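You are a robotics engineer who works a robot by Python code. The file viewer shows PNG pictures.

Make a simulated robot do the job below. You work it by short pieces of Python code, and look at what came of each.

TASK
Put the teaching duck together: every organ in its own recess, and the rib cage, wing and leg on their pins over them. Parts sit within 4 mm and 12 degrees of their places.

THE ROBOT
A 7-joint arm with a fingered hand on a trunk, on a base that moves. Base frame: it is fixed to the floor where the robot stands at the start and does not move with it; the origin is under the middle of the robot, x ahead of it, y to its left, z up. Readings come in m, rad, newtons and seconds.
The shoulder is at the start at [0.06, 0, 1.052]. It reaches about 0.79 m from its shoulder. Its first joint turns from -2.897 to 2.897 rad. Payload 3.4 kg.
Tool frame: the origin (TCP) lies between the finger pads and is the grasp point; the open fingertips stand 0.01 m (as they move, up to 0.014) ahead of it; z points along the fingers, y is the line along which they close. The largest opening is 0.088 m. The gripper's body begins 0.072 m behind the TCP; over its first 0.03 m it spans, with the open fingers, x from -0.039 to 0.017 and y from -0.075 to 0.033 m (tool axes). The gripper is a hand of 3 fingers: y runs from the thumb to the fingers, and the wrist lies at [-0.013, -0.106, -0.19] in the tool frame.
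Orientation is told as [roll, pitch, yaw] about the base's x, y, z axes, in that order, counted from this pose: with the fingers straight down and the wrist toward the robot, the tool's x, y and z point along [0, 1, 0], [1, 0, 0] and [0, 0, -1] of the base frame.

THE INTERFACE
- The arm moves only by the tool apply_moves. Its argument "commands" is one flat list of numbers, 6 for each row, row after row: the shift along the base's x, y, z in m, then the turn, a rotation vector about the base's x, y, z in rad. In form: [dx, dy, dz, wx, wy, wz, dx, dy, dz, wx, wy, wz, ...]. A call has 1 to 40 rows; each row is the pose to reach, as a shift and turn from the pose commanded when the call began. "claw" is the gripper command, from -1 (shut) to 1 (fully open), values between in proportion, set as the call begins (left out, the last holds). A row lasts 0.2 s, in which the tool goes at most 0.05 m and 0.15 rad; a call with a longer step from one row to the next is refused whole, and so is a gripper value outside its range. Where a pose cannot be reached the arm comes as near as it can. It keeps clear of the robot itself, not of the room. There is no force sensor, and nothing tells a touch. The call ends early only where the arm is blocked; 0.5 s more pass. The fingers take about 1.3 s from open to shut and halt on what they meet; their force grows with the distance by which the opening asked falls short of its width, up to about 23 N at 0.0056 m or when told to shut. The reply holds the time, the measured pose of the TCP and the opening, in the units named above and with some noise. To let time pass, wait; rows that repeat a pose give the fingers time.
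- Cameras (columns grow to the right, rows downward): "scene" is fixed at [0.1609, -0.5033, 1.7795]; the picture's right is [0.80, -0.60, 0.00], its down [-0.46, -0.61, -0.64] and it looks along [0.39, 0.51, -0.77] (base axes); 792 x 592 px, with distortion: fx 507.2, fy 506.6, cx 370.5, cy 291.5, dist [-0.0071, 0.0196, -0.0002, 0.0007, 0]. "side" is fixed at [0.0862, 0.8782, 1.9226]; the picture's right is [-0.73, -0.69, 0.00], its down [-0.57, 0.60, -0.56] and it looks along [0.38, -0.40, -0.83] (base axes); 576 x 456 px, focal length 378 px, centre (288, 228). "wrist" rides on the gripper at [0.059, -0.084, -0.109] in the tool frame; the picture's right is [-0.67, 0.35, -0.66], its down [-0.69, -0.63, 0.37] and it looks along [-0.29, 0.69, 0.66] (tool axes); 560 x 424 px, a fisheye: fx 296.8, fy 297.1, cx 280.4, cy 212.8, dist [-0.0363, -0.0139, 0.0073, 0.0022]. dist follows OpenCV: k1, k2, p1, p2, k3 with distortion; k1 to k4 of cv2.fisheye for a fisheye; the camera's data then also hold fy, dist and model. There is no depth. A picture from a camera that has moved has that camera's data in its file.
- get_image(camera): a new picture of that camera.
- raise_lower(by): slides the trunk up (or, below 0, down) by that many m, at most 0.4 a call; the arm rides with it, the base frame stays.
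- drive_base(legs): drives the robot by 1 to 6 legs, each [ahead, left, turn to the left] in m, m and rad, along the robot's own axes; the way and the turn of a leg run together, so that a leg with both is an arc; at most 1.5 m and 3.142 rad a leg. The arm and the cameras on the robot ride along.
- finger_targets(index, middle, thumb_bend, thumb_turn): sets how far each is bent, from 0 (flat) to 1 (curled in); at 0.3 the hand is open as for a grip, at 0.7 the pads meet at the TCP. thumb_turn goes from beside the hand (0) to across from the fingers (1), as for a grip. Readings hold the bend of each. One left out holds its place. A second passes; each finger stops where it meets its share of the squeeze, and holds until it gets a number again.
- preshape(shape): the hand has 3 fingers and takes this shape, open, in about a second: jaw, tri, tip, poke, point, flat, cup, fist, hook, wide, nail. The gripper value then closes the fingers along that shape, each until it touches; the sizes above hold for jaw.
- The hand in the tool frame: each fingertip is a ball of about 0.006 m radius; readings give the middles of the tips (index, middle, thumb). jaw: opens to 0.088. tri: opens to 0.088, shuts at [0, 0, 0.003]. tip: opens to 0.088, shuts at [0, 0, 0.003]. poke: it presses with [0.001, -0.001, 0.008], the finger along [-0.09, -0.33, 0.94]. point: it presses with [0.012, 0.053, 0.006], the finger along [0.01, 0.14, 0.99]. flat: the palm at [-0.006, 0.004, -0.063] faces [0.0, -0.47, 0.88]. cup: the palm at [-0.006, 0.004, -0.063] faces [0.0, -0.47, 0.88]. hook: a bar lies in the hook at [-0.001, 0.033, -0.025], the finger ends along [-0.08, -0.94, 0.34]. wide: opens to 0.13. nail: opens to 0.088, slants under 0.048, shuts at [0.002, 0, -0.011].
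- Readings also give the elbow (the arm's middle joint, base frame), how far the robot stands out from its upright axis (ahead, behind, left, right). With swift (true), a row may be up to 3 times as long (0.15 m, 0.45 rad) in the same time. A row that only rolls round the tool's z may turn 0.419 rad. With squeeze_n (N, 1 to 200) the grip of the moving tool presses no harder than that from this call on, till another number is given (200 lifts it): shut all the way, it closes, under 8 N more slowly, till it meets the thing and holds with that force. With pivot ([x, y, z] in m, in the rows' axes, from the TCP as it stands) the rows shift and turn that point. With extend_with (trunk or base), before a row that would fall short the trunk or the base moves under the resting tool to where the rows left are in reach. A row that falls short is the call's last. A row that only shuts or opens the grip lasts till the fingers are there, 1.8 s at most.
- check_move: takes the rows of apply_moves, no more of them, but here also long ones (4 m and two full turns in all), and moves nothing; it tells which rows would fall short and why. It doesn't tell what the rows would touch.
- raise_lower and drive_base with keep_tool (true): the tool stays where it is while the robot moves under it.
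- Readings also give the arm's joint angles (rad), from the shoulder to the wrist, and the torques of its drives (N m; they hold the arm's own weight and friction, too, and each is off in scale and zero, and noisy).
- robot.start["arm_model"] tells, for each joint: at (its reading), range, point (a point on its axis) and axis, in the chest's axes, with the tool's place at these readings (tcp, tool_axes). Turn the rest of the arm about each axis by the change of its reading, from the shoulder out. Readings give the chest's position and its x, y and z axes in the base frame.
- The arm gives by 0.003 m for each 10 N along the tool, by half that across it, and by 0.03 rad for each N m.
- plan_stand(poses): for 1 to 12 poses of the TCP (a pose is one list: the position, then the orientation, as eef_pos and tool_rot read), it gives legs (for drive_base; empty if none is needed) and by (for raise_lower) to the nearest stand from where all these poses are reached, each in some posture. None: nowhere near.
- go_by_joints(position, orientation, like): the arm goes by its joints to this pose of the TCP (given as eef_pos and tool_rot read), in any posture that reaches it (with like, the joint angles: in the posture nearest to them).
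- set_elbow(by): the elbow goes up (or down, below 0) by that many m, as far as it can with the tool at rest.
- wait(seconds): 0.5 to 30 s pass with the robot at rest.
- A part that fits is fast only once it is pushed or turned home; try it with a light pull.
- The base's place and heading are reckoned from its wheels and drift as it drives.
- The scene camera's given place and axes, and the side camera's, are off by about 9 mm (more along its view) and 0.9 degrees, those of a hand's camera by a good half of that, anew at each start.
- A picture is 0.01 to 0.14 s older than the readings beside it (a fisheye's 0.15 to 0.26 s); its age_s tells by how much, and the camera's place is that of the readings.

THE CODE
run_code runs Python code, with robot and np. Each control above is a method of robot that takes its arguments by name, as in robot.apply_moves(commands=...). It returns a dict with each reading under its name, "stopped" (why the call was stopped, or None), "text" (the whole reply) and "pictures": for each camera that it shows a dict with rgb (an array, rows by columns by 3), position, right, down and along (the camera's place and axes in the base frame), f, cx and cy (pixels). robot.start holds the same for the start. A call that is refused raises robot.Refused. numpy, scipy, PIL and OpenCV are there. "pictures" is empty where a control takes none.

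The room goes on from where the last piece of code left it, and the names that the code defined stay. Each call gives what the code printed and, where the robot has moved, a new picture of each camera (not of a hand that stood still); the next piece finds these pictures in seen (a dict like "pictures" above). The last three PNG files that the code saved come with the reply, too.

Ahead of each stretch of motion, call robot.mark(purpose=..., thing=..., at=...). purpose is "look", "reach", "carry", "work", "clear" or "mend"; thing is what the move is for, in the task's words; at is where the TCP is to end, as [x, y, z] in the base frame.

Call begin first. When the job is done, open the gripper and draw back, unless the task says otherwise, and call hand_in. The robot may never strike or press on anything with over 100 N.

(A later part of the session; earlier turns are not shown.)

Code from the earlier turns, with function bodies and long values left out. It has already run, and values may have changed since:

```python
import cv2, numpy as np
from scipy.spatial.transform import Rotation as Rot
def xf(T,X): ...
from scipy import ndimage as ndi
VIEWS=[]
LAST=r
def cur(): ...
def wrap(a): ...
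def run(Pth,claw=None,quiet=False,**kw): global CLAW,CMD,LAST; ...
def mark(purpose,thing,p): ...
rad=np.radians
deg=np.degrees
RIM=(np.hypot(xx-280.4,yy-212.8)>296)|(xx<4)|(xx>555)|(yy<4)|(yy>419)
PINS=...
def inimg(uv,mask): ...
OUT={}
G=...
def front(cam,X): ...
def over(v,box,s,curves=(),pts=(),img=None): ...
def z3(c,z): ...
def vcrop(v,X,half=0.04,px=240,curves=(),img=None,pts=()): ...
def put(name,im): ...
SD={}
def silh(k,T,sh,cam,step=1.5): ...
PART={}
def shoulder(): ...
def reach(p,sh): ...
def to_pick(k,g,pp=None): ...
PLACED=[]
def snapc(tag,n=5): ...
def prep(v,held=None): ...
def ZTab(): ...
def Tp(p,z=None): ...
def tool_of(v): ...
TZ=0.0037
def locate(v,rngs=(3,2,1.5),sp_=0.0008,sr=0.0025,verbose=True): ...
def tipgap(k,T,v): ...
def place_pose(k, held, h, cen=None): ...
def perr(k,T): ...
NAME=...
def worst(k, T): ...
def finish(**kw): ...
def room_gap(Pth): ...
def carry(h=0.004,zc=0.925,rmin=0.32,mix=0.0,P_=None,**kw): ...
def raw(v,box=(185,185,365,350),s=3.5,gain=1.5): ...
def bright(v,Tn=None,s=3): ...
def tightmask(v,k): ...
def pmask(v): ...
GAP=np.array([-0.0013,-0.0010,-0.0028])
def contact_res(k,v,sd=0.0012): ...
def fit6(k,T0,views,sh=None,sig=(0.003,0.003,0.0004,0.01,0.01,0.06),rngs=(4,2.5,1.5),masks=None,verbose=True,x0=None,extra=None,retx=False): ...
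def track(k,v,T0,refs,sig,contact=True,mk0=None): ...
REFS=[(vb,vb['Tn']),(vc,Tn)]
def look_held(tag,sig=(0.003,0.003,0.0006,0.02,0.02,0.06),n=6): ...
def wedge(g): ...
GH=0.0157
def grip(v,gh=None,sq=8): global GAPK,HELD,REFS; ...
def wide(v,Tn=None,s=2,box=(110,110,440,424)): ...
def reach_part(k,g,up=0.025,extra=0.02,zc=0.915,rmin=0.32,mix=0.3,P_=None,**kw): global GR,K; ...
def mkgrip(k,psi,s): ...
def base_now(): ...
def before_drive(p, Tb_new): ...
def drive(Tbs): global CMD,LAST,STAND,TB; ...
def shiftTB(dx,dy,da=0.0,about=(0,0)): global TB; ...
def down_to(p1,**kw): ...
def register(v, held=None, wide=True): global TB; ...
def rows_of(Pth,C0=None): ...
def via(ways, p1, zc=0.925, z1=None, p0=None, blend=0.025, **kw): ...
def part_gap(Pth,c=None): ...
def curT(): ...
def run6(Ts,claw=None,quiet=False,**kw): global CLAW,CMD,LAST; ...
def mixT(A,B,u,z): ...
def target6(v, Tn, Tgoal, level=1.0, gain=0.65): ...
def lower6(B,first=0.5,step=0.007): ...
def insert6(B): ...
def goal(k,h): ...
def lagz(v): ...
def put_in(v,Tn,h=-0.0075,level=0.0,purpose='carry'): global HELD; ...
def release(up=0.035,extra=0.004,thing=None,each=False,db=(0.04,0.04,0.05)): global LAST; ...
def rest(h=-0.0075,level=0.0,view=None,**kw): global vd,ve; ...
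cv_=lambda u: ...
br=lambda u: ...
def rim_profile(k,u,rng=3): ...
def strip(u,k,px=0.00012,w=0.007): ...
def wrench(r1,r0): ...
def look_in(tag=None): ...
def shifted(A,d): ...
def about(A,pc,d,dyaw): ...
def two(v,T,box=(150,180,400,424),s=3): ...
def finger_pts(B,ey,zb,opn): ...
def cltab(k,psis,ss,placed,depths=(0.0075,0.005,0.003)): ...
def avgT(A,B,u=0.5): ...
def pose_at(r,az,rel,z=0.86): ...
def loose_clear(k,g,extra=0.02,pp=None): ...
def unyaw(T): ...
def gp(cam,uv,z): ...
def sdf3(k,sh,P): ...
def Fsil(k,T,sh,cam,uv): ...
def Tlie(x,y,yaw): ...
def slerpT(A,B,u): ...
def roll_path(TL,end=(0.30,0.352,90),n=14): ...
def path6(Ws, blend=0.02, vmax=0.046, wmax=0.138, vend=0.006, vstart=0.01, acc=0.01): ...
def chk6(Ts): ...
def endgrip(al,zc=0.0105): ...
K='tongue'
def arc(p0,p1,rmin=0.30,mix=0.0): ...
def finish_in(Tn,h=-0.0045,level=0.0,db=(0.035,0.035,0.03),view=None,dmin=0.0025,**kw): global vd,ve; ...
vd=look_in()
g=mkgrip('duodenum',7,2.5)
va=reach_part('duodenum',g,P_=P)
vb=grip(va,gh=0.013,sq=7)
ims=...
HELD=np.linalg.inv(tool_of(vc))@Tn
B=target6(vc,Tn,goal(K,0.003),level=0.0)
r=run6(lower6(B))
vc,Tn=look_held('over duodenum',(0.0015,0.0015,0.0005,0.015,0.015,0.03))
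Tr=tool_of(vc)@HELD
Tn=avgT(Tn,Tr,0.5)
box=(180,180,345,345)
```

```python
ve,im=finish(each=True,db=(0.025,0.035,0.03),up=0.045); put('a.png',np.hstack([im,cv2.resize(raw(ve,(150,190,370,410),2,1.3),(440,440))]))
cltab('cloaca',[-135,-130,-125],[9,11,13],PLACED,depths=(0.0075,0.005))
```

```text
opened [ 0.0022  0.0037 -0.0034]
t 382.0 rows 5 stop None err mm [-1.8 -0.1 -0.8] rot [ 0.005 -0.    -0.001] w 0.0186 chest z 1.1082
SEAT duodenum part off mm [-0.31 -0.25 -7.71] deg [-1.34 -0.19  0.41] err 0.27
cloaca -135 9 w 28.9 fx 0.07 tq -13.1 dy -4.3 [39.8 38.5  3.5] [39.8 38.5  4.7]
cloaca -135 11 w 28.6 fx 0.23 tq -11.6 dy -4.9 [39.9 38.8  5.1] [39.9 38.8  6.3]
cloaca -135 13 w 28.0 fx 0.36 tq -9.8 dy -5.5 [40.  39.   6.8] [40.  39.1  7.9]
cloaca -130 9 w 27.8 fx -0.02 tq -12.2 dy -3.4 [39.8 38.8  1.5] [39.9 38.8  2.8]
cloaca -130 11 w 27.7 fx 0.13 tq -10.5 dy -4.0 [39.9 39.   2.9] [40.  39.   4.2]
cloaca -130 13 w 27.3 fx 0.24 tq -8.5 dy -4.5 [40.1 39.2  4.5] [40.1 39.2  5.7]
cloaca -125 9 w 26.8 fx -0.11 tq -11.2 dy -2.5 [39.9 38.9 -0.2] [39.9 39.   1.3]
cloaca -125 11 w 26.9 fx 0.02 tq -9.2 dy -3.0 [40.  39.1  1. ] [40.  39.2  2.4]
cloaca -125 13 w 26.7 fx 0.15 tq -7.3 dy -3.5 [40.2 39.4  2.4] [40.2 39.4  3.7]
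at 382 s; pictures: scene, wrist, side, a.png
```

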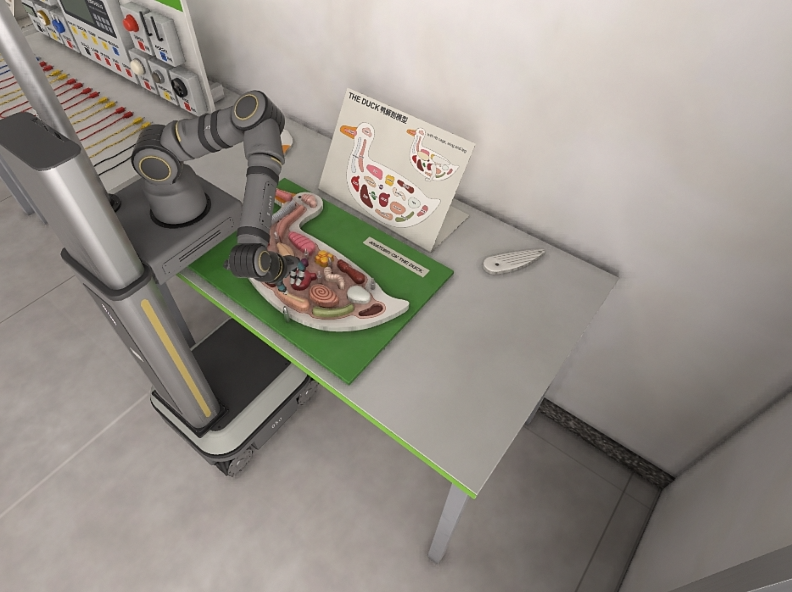

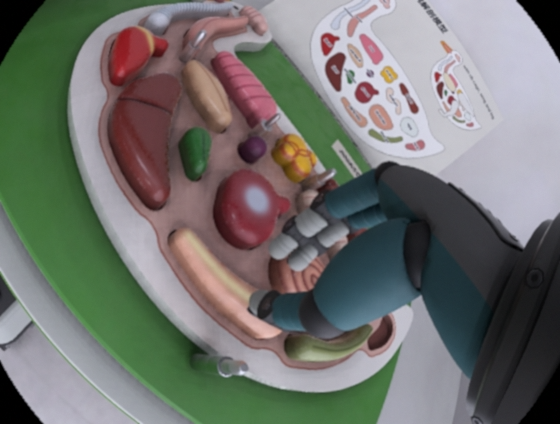

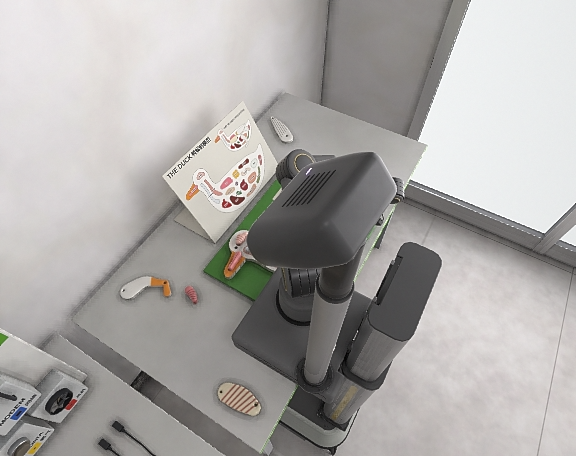

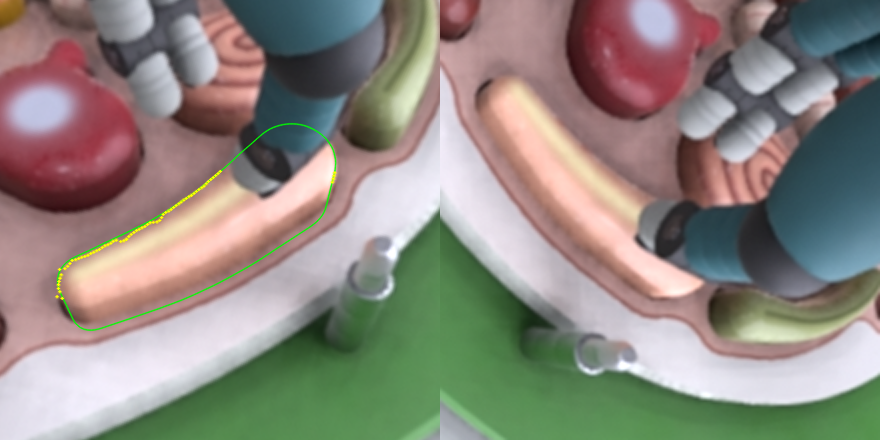

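```python
g=mkgrip('cloaca',-24,2.5); print(wedge(g),deg(g['dev']),g['w']); pk=to_pick('cloaca',g); pk[2]=ZTab()+GH+TZ+0.025; print(pk,reach(pk,shoulder()))
P=via([(0.29,0.01,2),(0.425,0.17,-8),(0.46,0.31,-18)],pk,zc=0.915,z1=0.885); print(len(P),room_gap(P),min(reach(p,shoulder())[0] for p in P))
va=reach_part('cloaca',g,P_=P,extra=0.018)
put('a.png',over(va,(110,110,440,424),2,[(silh(K,Tp(va['x']),va['x'][3:7],va['cam'])[0],(0,255,0),True)]))
```

```text
(np.float64(-0.00036724261426333143), np.float64(-0.0006489474560167611)) [ 21.2408 -23.223    1.1357] 0.0579302248862094
[ 0.423   0.3972  0.8452 -0.4281] (np.float64(0.28714203706778396), np.float64(-0.9792636420096166), np.float64(0.5512120544322248))
19 (np.float64(0.035728007957073996), np.float64(0.17879351265963797)) 0.2601972642825074
gap to card 0.036, wall 0.179
t 387.0 rows 21 stop None err mm [ 0.   0.4 -0.2] rot [ 0.003  0.003 -0.002] w 0.0762 q [-1.471, 0.798, -0.922, 2.351, -0.646, -0.009, 1.881] chest z 1.1092
locate n 2 med 0.863 vs readings mm [-0.   0.3 -0.4] mrad [ 0.5 -0.2 -0.2] sd mm [0.88 0.8  0.76]
seen cloaca shift mm [1.  0.3] deg -0.0 err 0.25 n 165 [ 1.3 17.6  8.   8. ]
at 387 s; pictures: scene, wrist, side, a.png
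```

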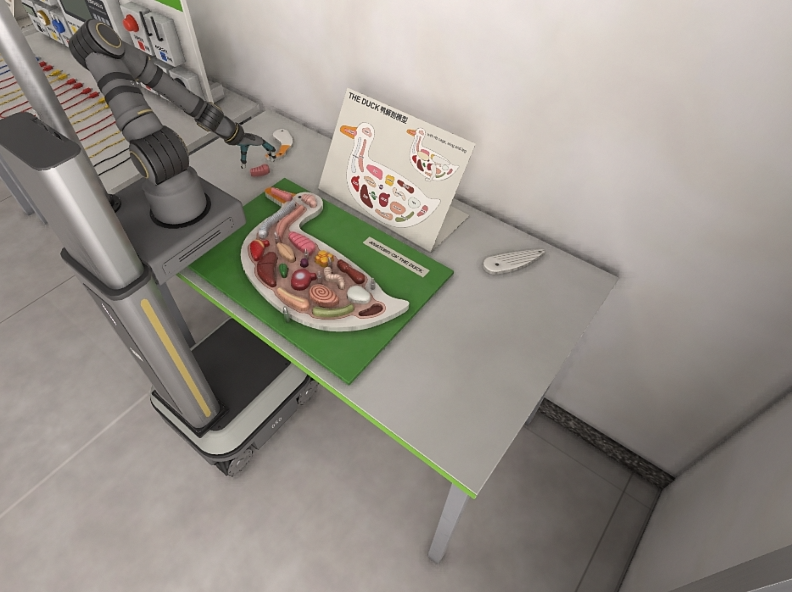

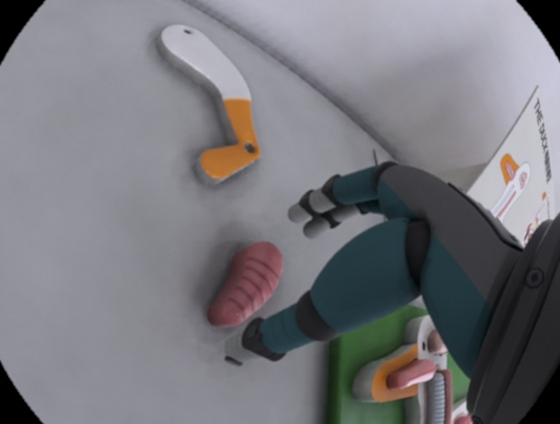

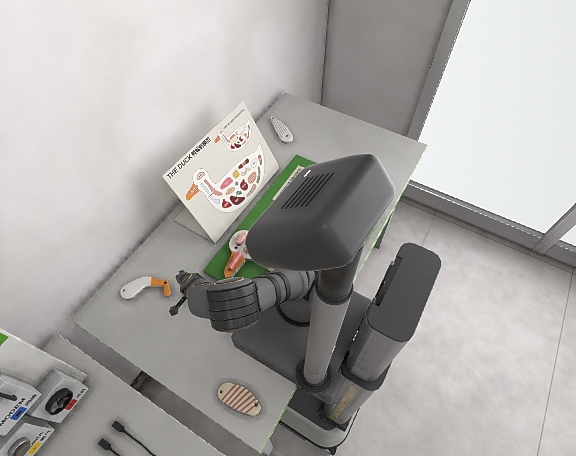

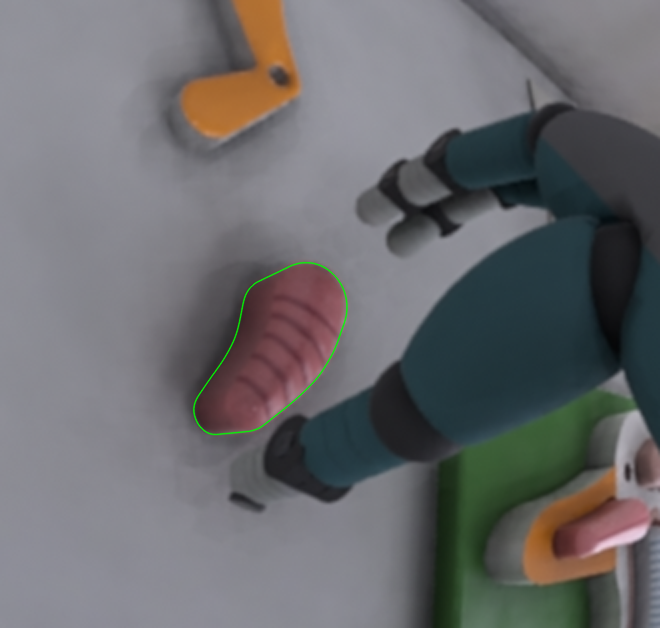

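```python
vb=grip(va,gh=0.0128,sq=6)
Pp=xf(np.linalg.inv(vb['Tn'])@tool_of(vb),vb['tips'])[:,:2]; e_=1e-4
nn=np.c_[SD[K](Pp+[e_,0])-SD[K](Pp-[e_,0]),SD[K](Pp+[0,e_])-SD[K](Pp-[0,e_])]; ln=Pp[2]-Pp[:2].mean(0)
print('normals vs line',deg(wrap(np.arctan2(nn[:,1],nn[:,0])-np.arctan2(ln[1],ln[0])+[np.pi,np.pi,0])).round(1),(Pp*1000).round(1),(g['B']*1000).round(1))
put('a.png',np.hstack([bright(vb,s=3),raw(vb,(165,170,365,370),3,1.4)]))
```

```text
t 389.6 rows 1 stop None err mm [ 0.7 -1.5 -1. ] rot [ 0.001  0.004 -0.001] w 0.0526 q [-1.45, 0.939, -0.876, 2.313, -0.583, -0.087, 1.915] chest z 1.1092
[[0.0053, 0.031, 0.0024], [-0.0084, 0.0344, 0.0035], [0.0006, -0.0342, 0.0019]]
locate n 5 med 0.420 vs readings mm [ 0.   0.5 -0.8] mrad [ 0.7 -0.4 -0.3] sd mm [0.88 0.79 0.66]
fit6 cloaca d mm [-2.34  0.02  0.04] deg [-0.01 -0.04 -2.18] err 0.31 n 128 sd [0.16 0.16 0.17 0.22 0.22 0.28]
tips gap, height [-0.8  1.8 -3.6] [11.6 10.5 12.3] share 0.80
normals vs line [ 28.8 -14.1   4.7] [[ 31.5  -4.1]
 [ 29.6 -18.1]
 [-30.8  15.7]] [[ 32.3  -6.2]
 [ 26.4 -18.9]
 [-33.7  17.8]]
at 390 s; pictures: scene, wrist, side, a.png
```

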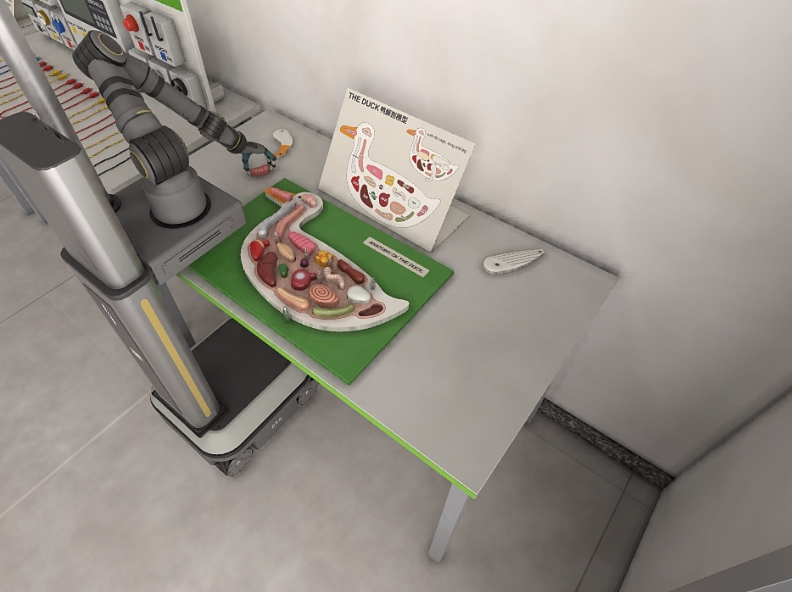

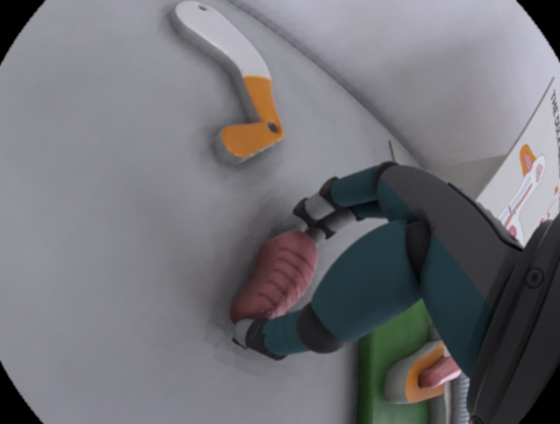

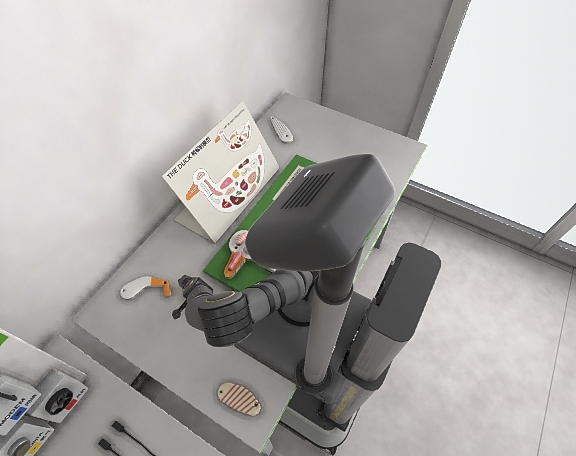

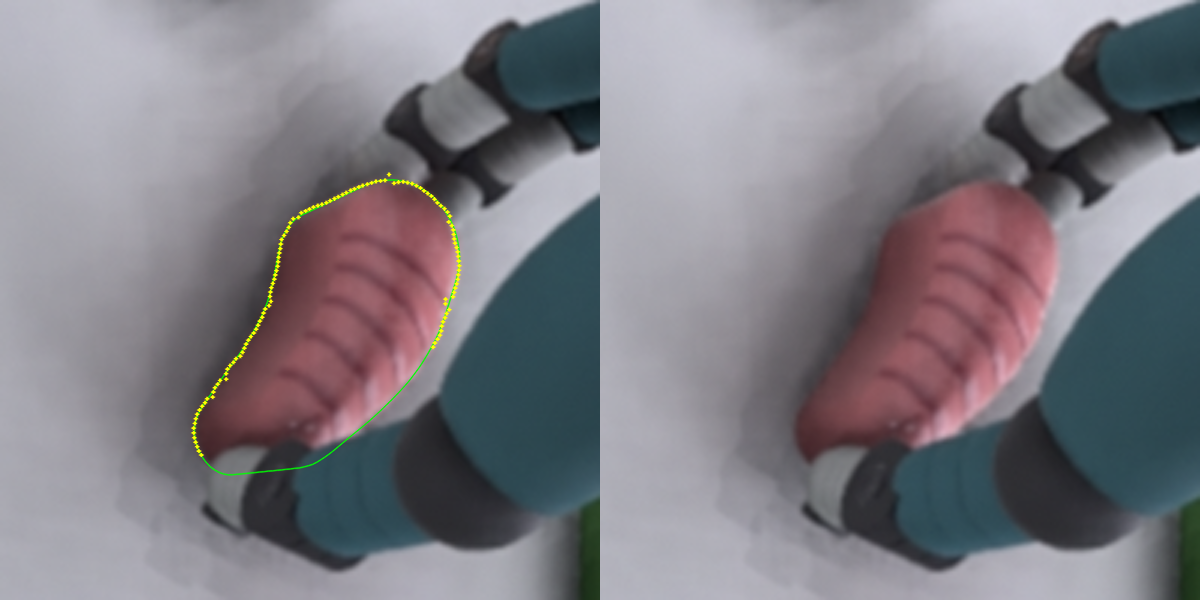

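```python
r=robot.get_image(camera='wrist'); print(r.keys()); print(r.get('fingertips'),r.get('bend'),r.get('width'),r.get('time'))
```

```text
dict_keys(['stopped', 'text', 'taken', 'pictures'])
None None None None
at 390 s; pictures: none, as the robot has not moved
```

```python
p=cur(); mark('carry',NAME[K],place_pose(K,HELD,-0.005)); r=run([p+[0,0,0.005,0],p+[0,0,0.0115,0],p+[0,0,0.012,0]]); print(r['fingertips'])
u=snapc('lifted cloaca'); prep(u,(K,tool_of(u)@HELD)); T,e,Ob,sc=track(K,u,tool_of(u)@HELD,REFS,(0.003,0.003,0.001,0.04,0.04,0.08),contact=False,mk0=np.zeros((424,560),bool)); E=np.linalg.inv(tool_of(u))@T
print('in hand moved mm',((E[:3,3]-HELD[:3,3])*1000).round(1),'deg',deg(Rot.from_matrix(E[:3,:3]@HELD[:3,:3].T).as_rotvec()).round(1),e,sc,tipgap(K,T,u)); u['Tn']=T; u['Ob']=Ob
Pp=xf(np.linalg.inv(T)@tool_of(u),u['tips'])[:,:2]; nn=np.c_[SD[K](Pp+[e_,0])-SD[K](Pp-[e_,0]),SD[K](Pp+[0,e_])-SD[K](Pp-[0,e_])]; ln=Pp[2]-Pp[:2].mean(0)
print('normals vs line',deg(wrap(np.arctan2(nn[:,1],nn[:,0])-np.arctan2(ln[1],ln[0])+[np.pi,np.pi,0])).round(1))
put('a.png',np.hstack([bright(u,s=3),raw(u,(165,170,365,370),3,1.4)]))
```

```text
t 390.7 rows 3 stop None err mm [ 0.1 -1.1 -3.2] rot [ 0.001  0.004 -0.001] w 0.0526 q [-1.456, 0.885, -0.892, 2.328, -0.599, -0.059, 1.894] chest z 1.1092
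[[0.0053, 0.031, 0.0024], [-0.0097, 0.0331, 0.0035], [0.0006, -0.0342, 0.0019]]
fit6 cloaca d mm [ 0.78 -0.15  0.11] deg [-0.04  1.45 -1.72] err 0.27 n 126 sd [0.19 0.32 0.44 0.73 0.88 0.43]
in hand moved mm [ 0.   0.4 -0.1] deg [ 1.3 -0.6  1.7] 0.26663874517018077 0.8571428571428571 (array([-1.3,  0.3, -2.7]), array([12.2, 11. , 11.4]))
normals vs line [ 28.4 -20.8   8.5]
at 391 s; pictures: scene, wrist, side, a.png
```

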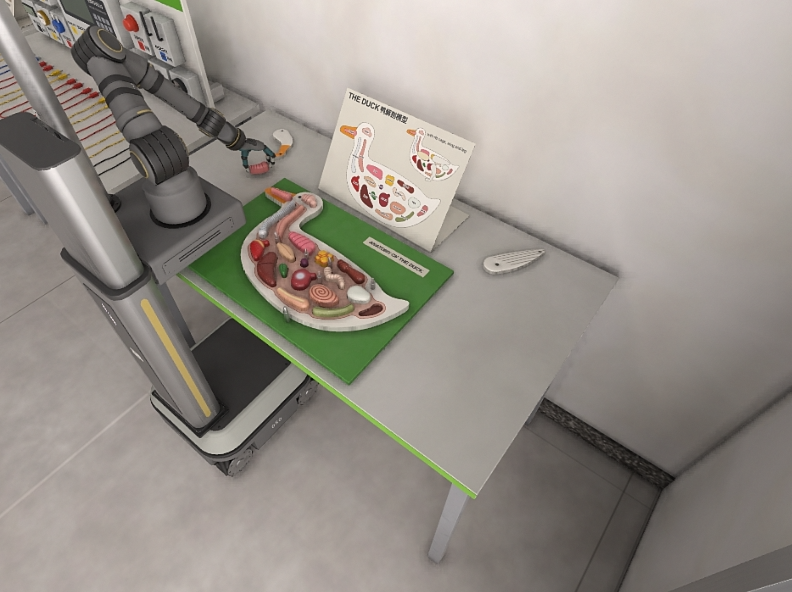

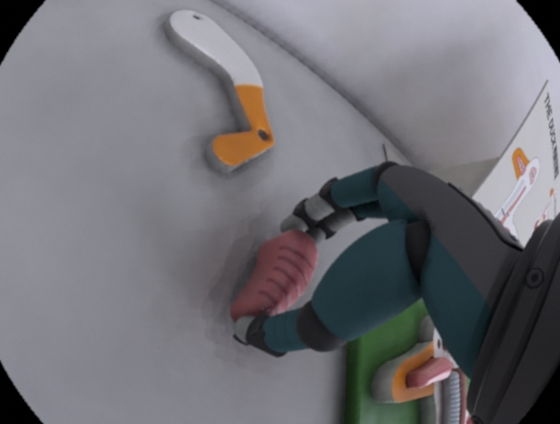

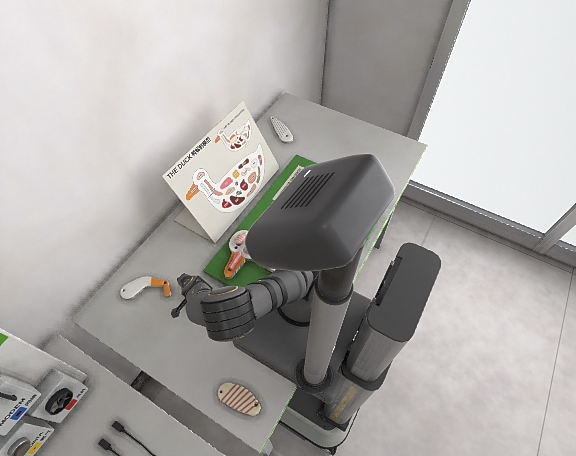

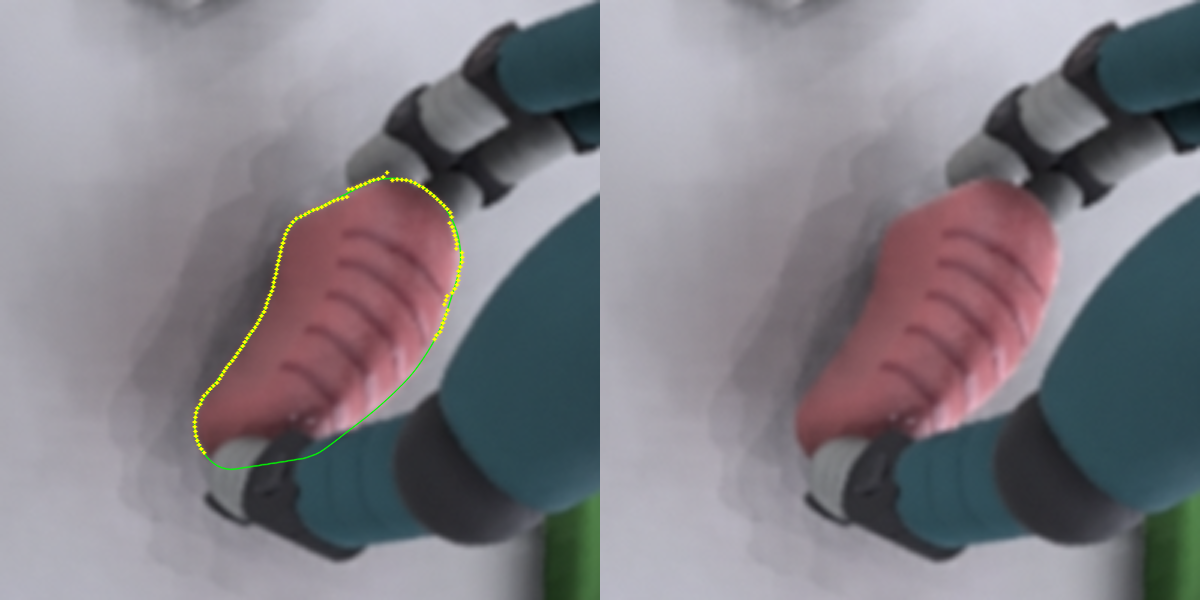

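```python
HELD=E; GAPK=0.5*tipgap(K,T,u)[0]/1000+0.5*GAP
pl=place_pose(K,HELD,0.005); P=via([(0.452,0.30,-22),(0.42,0.14,-20),(0.33,-0.05,-20)],pl,zc=0.875,z1=0.915); print(room_gap(P),part_gap(P),min(reach(p,shoulder())[0] for p in P)); assert min(part_gap(P))>0.015
print([(round(float(p[0]),2),round(float(p[1]),2),round(float(p[2]),3)) for p in P])
vc,Tn=carry(h=0.005,P_=P); put('a.png',np.hstack([bright(vc,s=3),raw(vc,(165,170,365,370),3,1.3)]))
```

```text
(np.float64(0.03357270663651455), np.float64(0.18837431090482795)) (0.043, 0.22) 0.2599323856552899
[(0.42, 0.4, 0.843), (0.43, 0.39, 0.865), (0.44, 0.37, 0.875), (0.45, 0.33, 0.876), (0.45, 0.28, 0.878), (0.45, 0.24, 0.881), (0.44, 0.2, 0.884), (0.42, 0.15, 0.887), (0.41, 0.11, 0.89), (0.39, 0.07, 0.894), (0.37, 0.03, 0.898), (0.35, -0.01, 0.901), (0.33, -0.05, 0.905), (0.31, -0.08, 0.908), (0.28, -0.12, 0.911), (0.26, -0.15, 0.913), (0.23, -0.19, 0.914), (0.21, -0.22, 0.912), (0.2, -0.23, 0.885), (0.2, -0.23, 0.864), (0.2, -0.23, 0.852)]
gap to card 0.034, wall 0.188
t 396.1 rows 23 stop None err mm [ 0.7 -0.8 -1.1] rot [-0.004  0.002 -0.001] w 0.052 q [0.908, 1.37, -1.107, 1.316, -1.257, -1.37, 1.19] chest z 1.1102
[[0.005, 0.0292, 0.0044], [-0.0097, 0.0329, 0.0035], [-0.0005, -0.0331, 0.0034]]
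fit6 cloaca d mm [-1.35  0.83  0.32] deg [ 0.02 -1.79 -6.97] err 0.53 n 120 sd [0.27 0.34 0.38 0.78 0.8  0.37]
locate n 105 med 0.069 vs readings mm [-0.1 -0.1 -0.7] mrad [ 0.6  0.4 -1.5] sd mm [0.15 0.51 0.25]
in hand moved mm [ 0.5 -1.1 -0.3] deg [-1.7  0.6  7. ] err 0.53 share 0.52 tips [-0.9  1.  -2.8] [ 9.   9.9 10.5]
part off mm [-0.49 -0.24  3.67] deg [-0.27 -0.35 -7.09] worst 2.6
 region: part off mm [-1.48  1.55  4.29] deg [ 1.51 -1.22 -5.84]
at 396 s; pictures: scene, wrist, side, a.png
```

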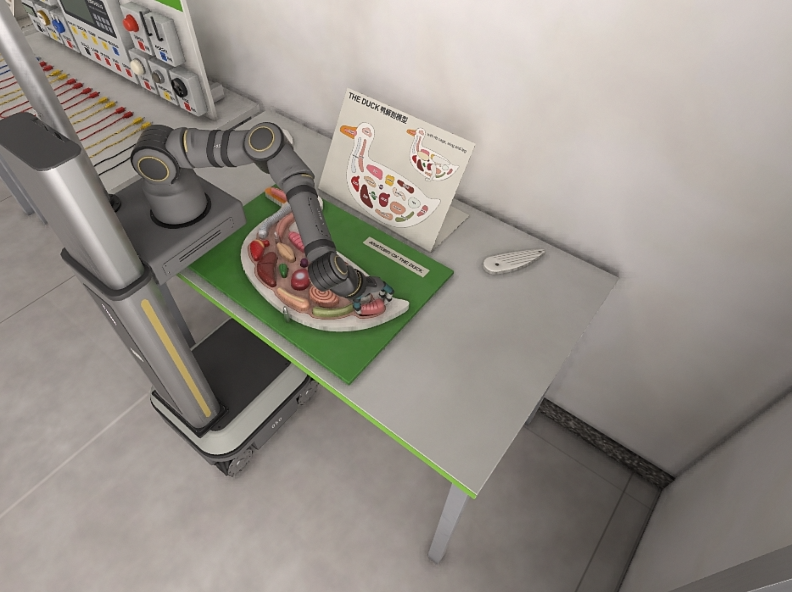

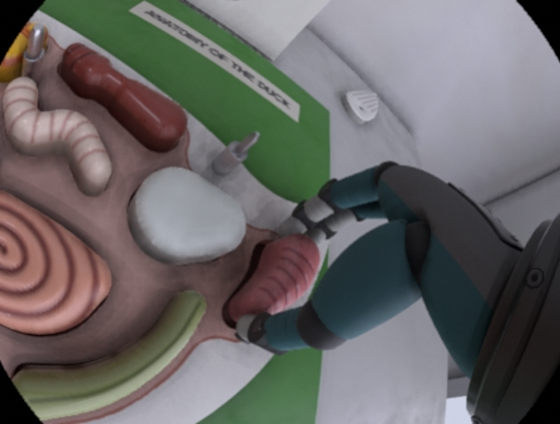

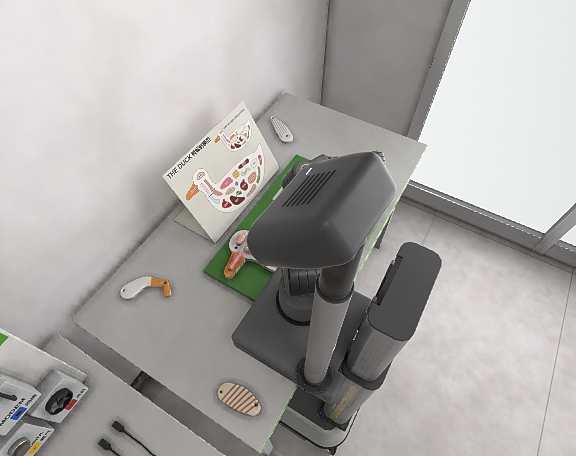

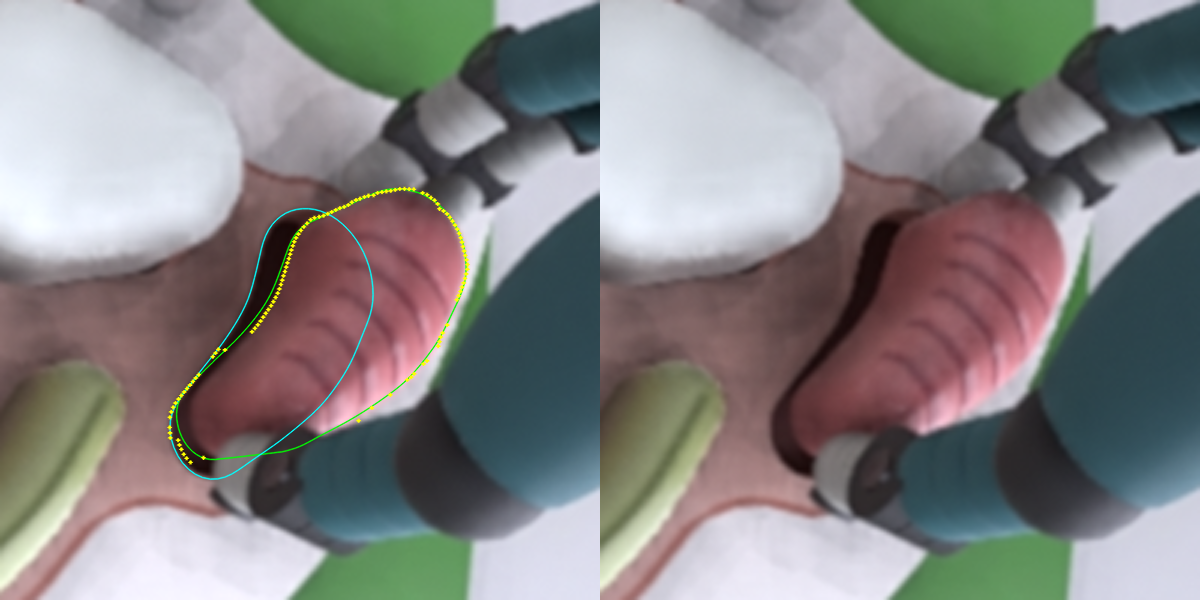

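```python
rm=np.zeros((424,560),np.uint8); cv2.polylines(rm,[vc['cam'].proj(z3(OUT[K],G['ZD'])).round().astype(np.int32)],True,1,3)
res=[]
for y0 in (-2,-4):
    T0=tool_of(vc)@HELD; x0=np.r_[0,0,0,0,0,rad(y0)]
    T,e,Ob=fit6(K,T0,[vc],sig=(0.003,0.003,0.0008,0.03,0.03,0.08),rngs=(2,2,1.5,1.25),masks=[pmask(vc)|(rm>0)],x0=x0,extra=contact_res(K,vc)); print(*perr(K,T),tipgap(K,T,vc)); res.append((T,Ob))
vc['Tn'],vc['Ob']=res[-1]
put('a.png',np.hstack([over(vc,(205,215,335,340),5,[(silh(K,T,PART[K]['sh'],vc['cam'])[0],(0,255,0),True)],pts=[(Ob[0][1][0],(255,255,0))],img=np.clip(vc['img']*1.6,0,255).astype(np.uint8)) for T,Ob in res]))
```

```text
fit6 cloaca d mm [ 0.34 -1.34 -0.7 ] deg [ 0.7   1.32 -6.46] err 0.30 n 121 sd [0.17 0.34 0.48 0.64 0.96 0.44]
part off mm [ 0.36 -2.17  2.65] deg [ 0.4   2.75 -6.56] (array([-1.9, -1.4, -1.9]), array([11.6, 12.6,  9.7]))
fit6 cloaca d mm [ 0.34 -1.41 -0.77] deg [ 0.89  1.07 -6.28] err 0.31 n 123 sd [0.17 0.34 0.47 0.6  0.95 0.44]
part off mm [ 0.42 -2.2   2.58] deg [ 0.59  2.5  -6.39] (array([-1.9, -1.4, -1.9]), array([11.5, 12.6,  9.8]))
at 396 s; pictures: a.png
```

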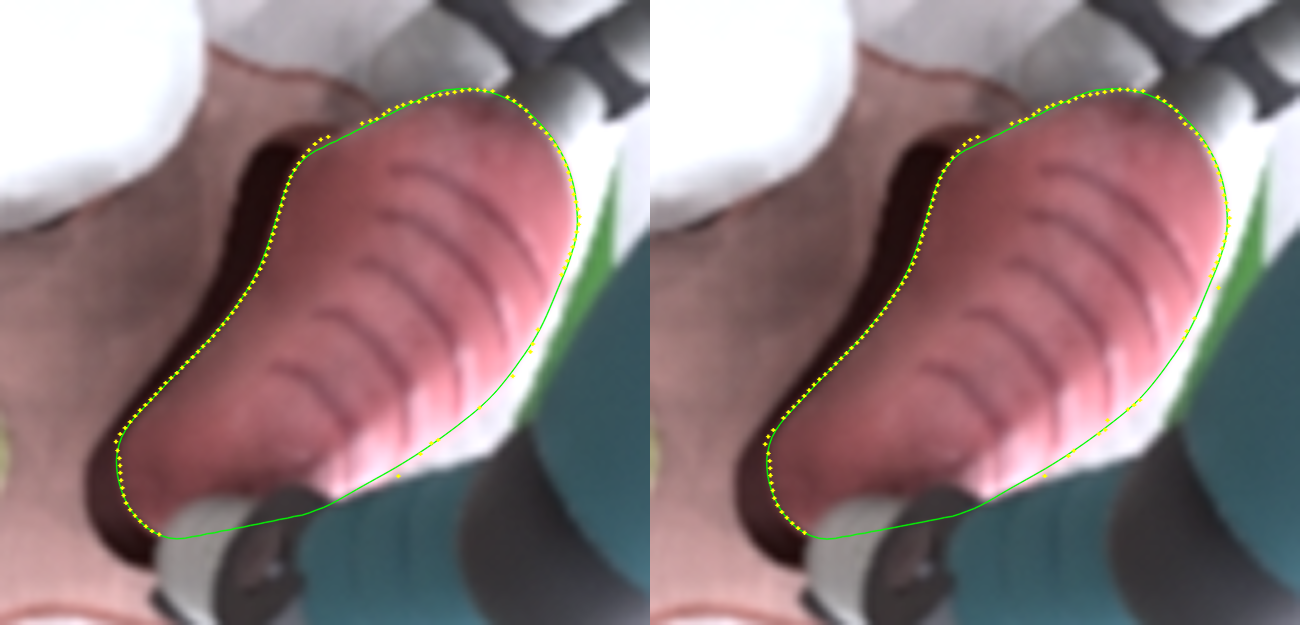

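```python
Tn=vc['Tn']; HELD=np.linalg.inv(tool_of(vc))@Tn
B=target6(vc,Tn,goal(K,0.003),level=0.6); A=curT(); mark('carry',NAME[K],B[:3,3]); r=run6([slerpT(A,B,0.45),slerpT(A,B,0.9),B,B]); print(r['fingertips'])
def look_rim(tag,sig=(0.002,0.002,0.0005,0.02,0.02,0.05)):
    v=snapc(tag,6); prep(v,(K,tool_of(v)@HELD)); locate(v); v['gap']=GAPK; v['tm']=tightmask(v,K)
    rm=np.zeros((424,560),np.uint8); cv2.polylines(rm,[v['cam'].proj(z3(OUT[K],G['ZD'])).round().astype(np.int32)],True,1,3)
    T,e,Ob=fit6(K,tool_of(v)@HELD,[v],sig=sig,rngs=(2,1.5,1.25),masks=[pmask(v)|(rm>0)],extra=contact_res(K,v)); print(*perr(K,T),'worst %.1f'%worst(K,T)); v.update(Tn=T,Ob=Ob,e=e); return v
vc=look_rim('over cloaca'); put('b.png',np.hstack([bright(vc,s=2.6),raw(vc,(165,170,365,370),2.6,1.3)]))
if vc['e']<0.4 and worst(K,vc['Tn'])<2: finish_in(vc['Tn'],h=-0.0045,level=0.0,db=(0.035,0.035,0.035),dmin=0.002)
```

```text
t 396.9 rows 4 stop None err mm [-0.3 -1.1 -1.5] rot [-0.001  0.004 -0.005] w 0.052 chest z 1.1102
[[0.005, 0.0292, 0.0044], [-0.009, 0.032, 0.0027], [-0.0005, -0.0331, 0.0034]]
locate n 104 med 0.092 vs readings mm [1.5 0.1 0.1] mrad [ 0.6 -0.5 -8.5] sd mm [0.14 0.32 0.23]
fit6 cloaca d mm [ 0.01 -0.01 -0.01] deg [-0.07  0.1   0.48] err 0.23 n 115 sd [0.18 0.25 0.35 0.63 0.73 0.37]
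part off mm [ 1.27 -0.01  3.52] deg [ 0.39  1.17 -0.15] worst 1.2
t 398.1 rows 4 stop None err mm [-0.7 -1.3 -0.5] rot [ 0.001 -0.001  0.001] w 0.0521 chest z 1.1101
locate n 96 med 0.092 vs readings mm [1.8 1.1 0.4] mrad [0.  0.4 0.7] sd mm [0.16 0.51 0.27]
if rigid: part off mm [ 0.36  0.83 -3.32] deg [0.34 1.02 0.89]
seen: part off mm [ 0.32  0.9  -3.21] deg [0.49 0.71 1.38] err 0.27
share on the rigid outline 0.91
[-0.6  0.6  0.8] [[0.005, 0.0292, 0.0044], [-0.009, 0.032, 0.0027], [-0.0005, -0.0331, 0.0034]]
opened [ 0.0043  0.0054 -0.0037]
t 400.6 rows 5 stop None err mm [-0.3 -2.  -1. ] rot [-0.002  0.003  0.002] w 0.0556 chest z 1.1082
SEAT cloaca part off mm [ 0.26  0.51 -7.35] deg [-0.05  0.48  0.51] err 0.26
at 401 s; pictures: scene, wrist, side, b.png, a.png
```

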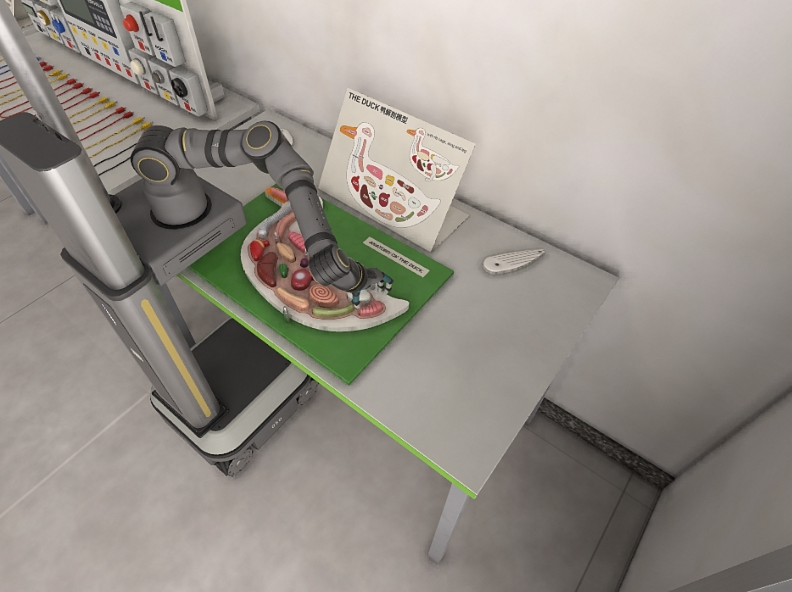

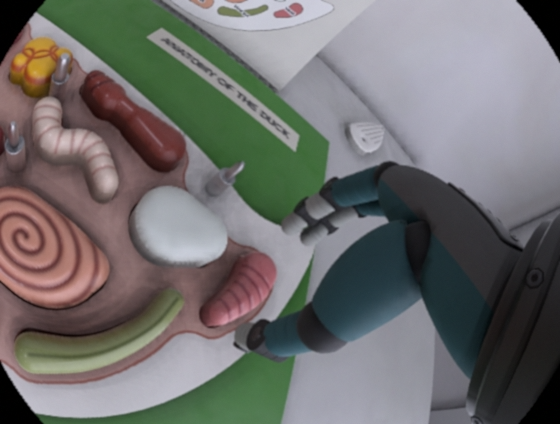

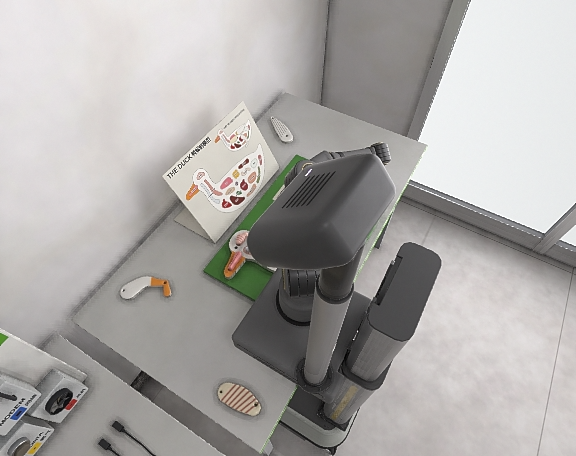

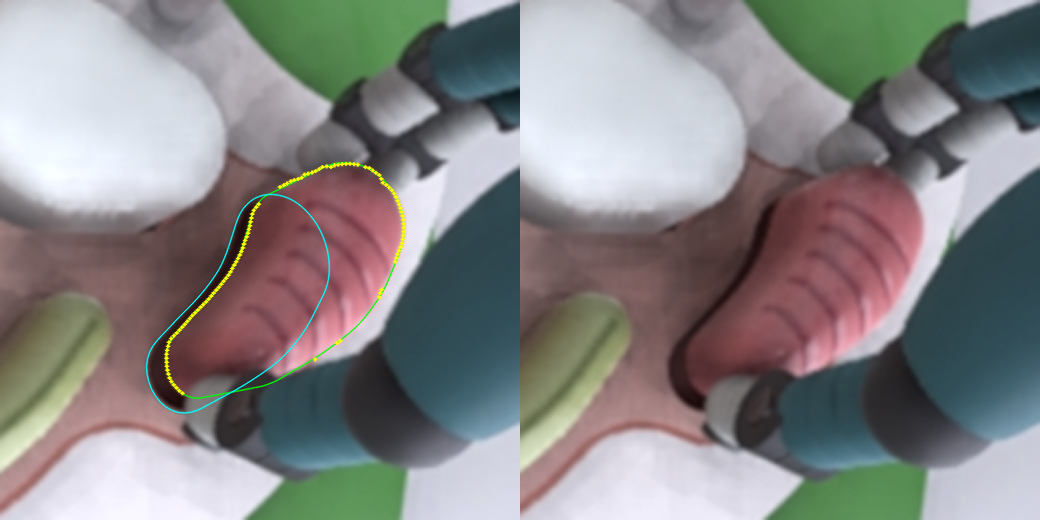

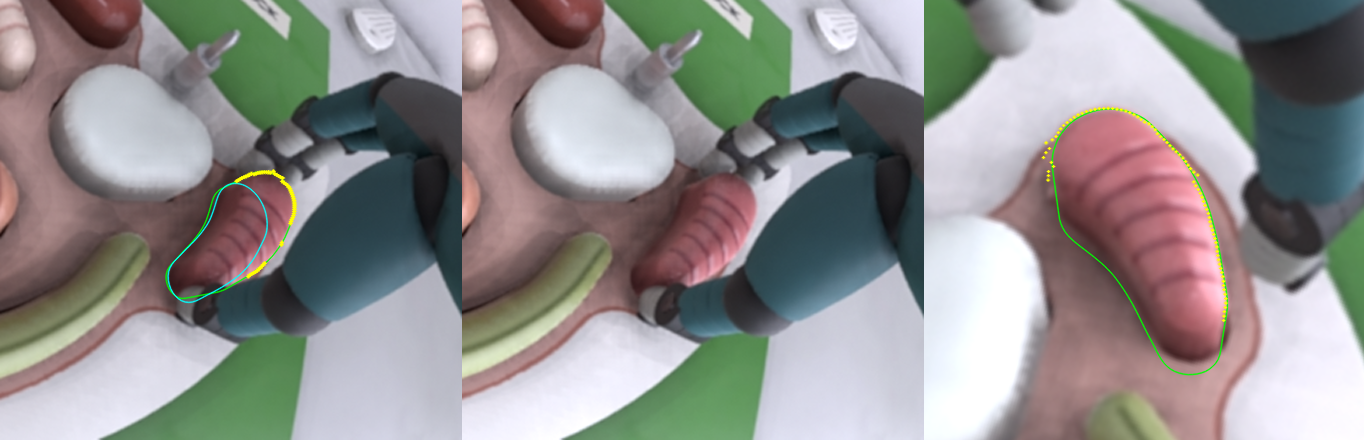

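```python
print(PLACED,len(PLACED))
def pin_views(j,nmax=10,dmax=0.24):
    X=np.array([[*PINS[j],G['ZD']+0.018],[*PINS[j],G['ZD']+0.037]]); out=[]
    for u in VIEWS:
        if 'hm' not in u or u.get('n',0)<150 or not front(u['cam'],X).all(): continue
        uv=u['cam'].proj(X); dd=np.linalg.norm(X[0]-u['cam'].C)
        if dd<dmax and inimg(uv,ndi.binary_dilation(u['hm']|RIM,iterations=10)).all() and (uv>14).all() and (uv<[546,410]).all(): out.append((dd,u))
    out.sort(key=lambda t:t[0]); return [u for _,u in out[:nmax]]
def circ(c,r,z,n=40): a=np.linspace(0,2*np.pi,n,endpoint=False); return np.c_[c[0]+r*np.cos(a),c[1]+r*np.sin(a),np.full(n,z)]
rows=[]
for j in PINS:
    us=pin_views(j,8); print(j,len(pin_views(j,99)),[u['i'] for u in us])
    rows.append(np.hstack([vcrop(u,[*PINS[j],G['ZD']+0.022],0.02,220,[(circ(PINS[j],0.0055,G['ZD']+0.018),(0,255,0),True)],pts=[(np.array([*PINS[j],G['ZD']+0.0365]),(255,0,0))],img=np.clip(u['img']*1.3,0,255).astype(np.uint8)) for u in us]+[np.zeros((220,220,3),np.uint8)]*(8-len(us))))
put('a.png',np.vstack(rows))
```

```text
['heart', 'provent', 'kidney', 'trachea', 'gizzard', 'egg', 'ovary', 'oviduct', 'gullet', 'lung', 'spleen', 'gall', 'tongue', 'liver', 'brain', 'caecum', 'gut', 'duodenum', 'cloaca'] 19
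rib1 27 [25, 24, 52, 53, 63, 58, 57, 62]
rib2 19 [12, 40, 11, 45, 39, 44, 80, 41]
wing1 14 [45, 44, 13, 68, 67, 46, 74, 73]
wing2 6 [20, 17, 18, 16, 19, 21]
leg1 28 [81, 76, 80, 45, 75, 44, 30, 82]
leg2 14 [113, 112, 30, 111, 124, 29, 120, 123]
at 401 s; pictures: a.png
```

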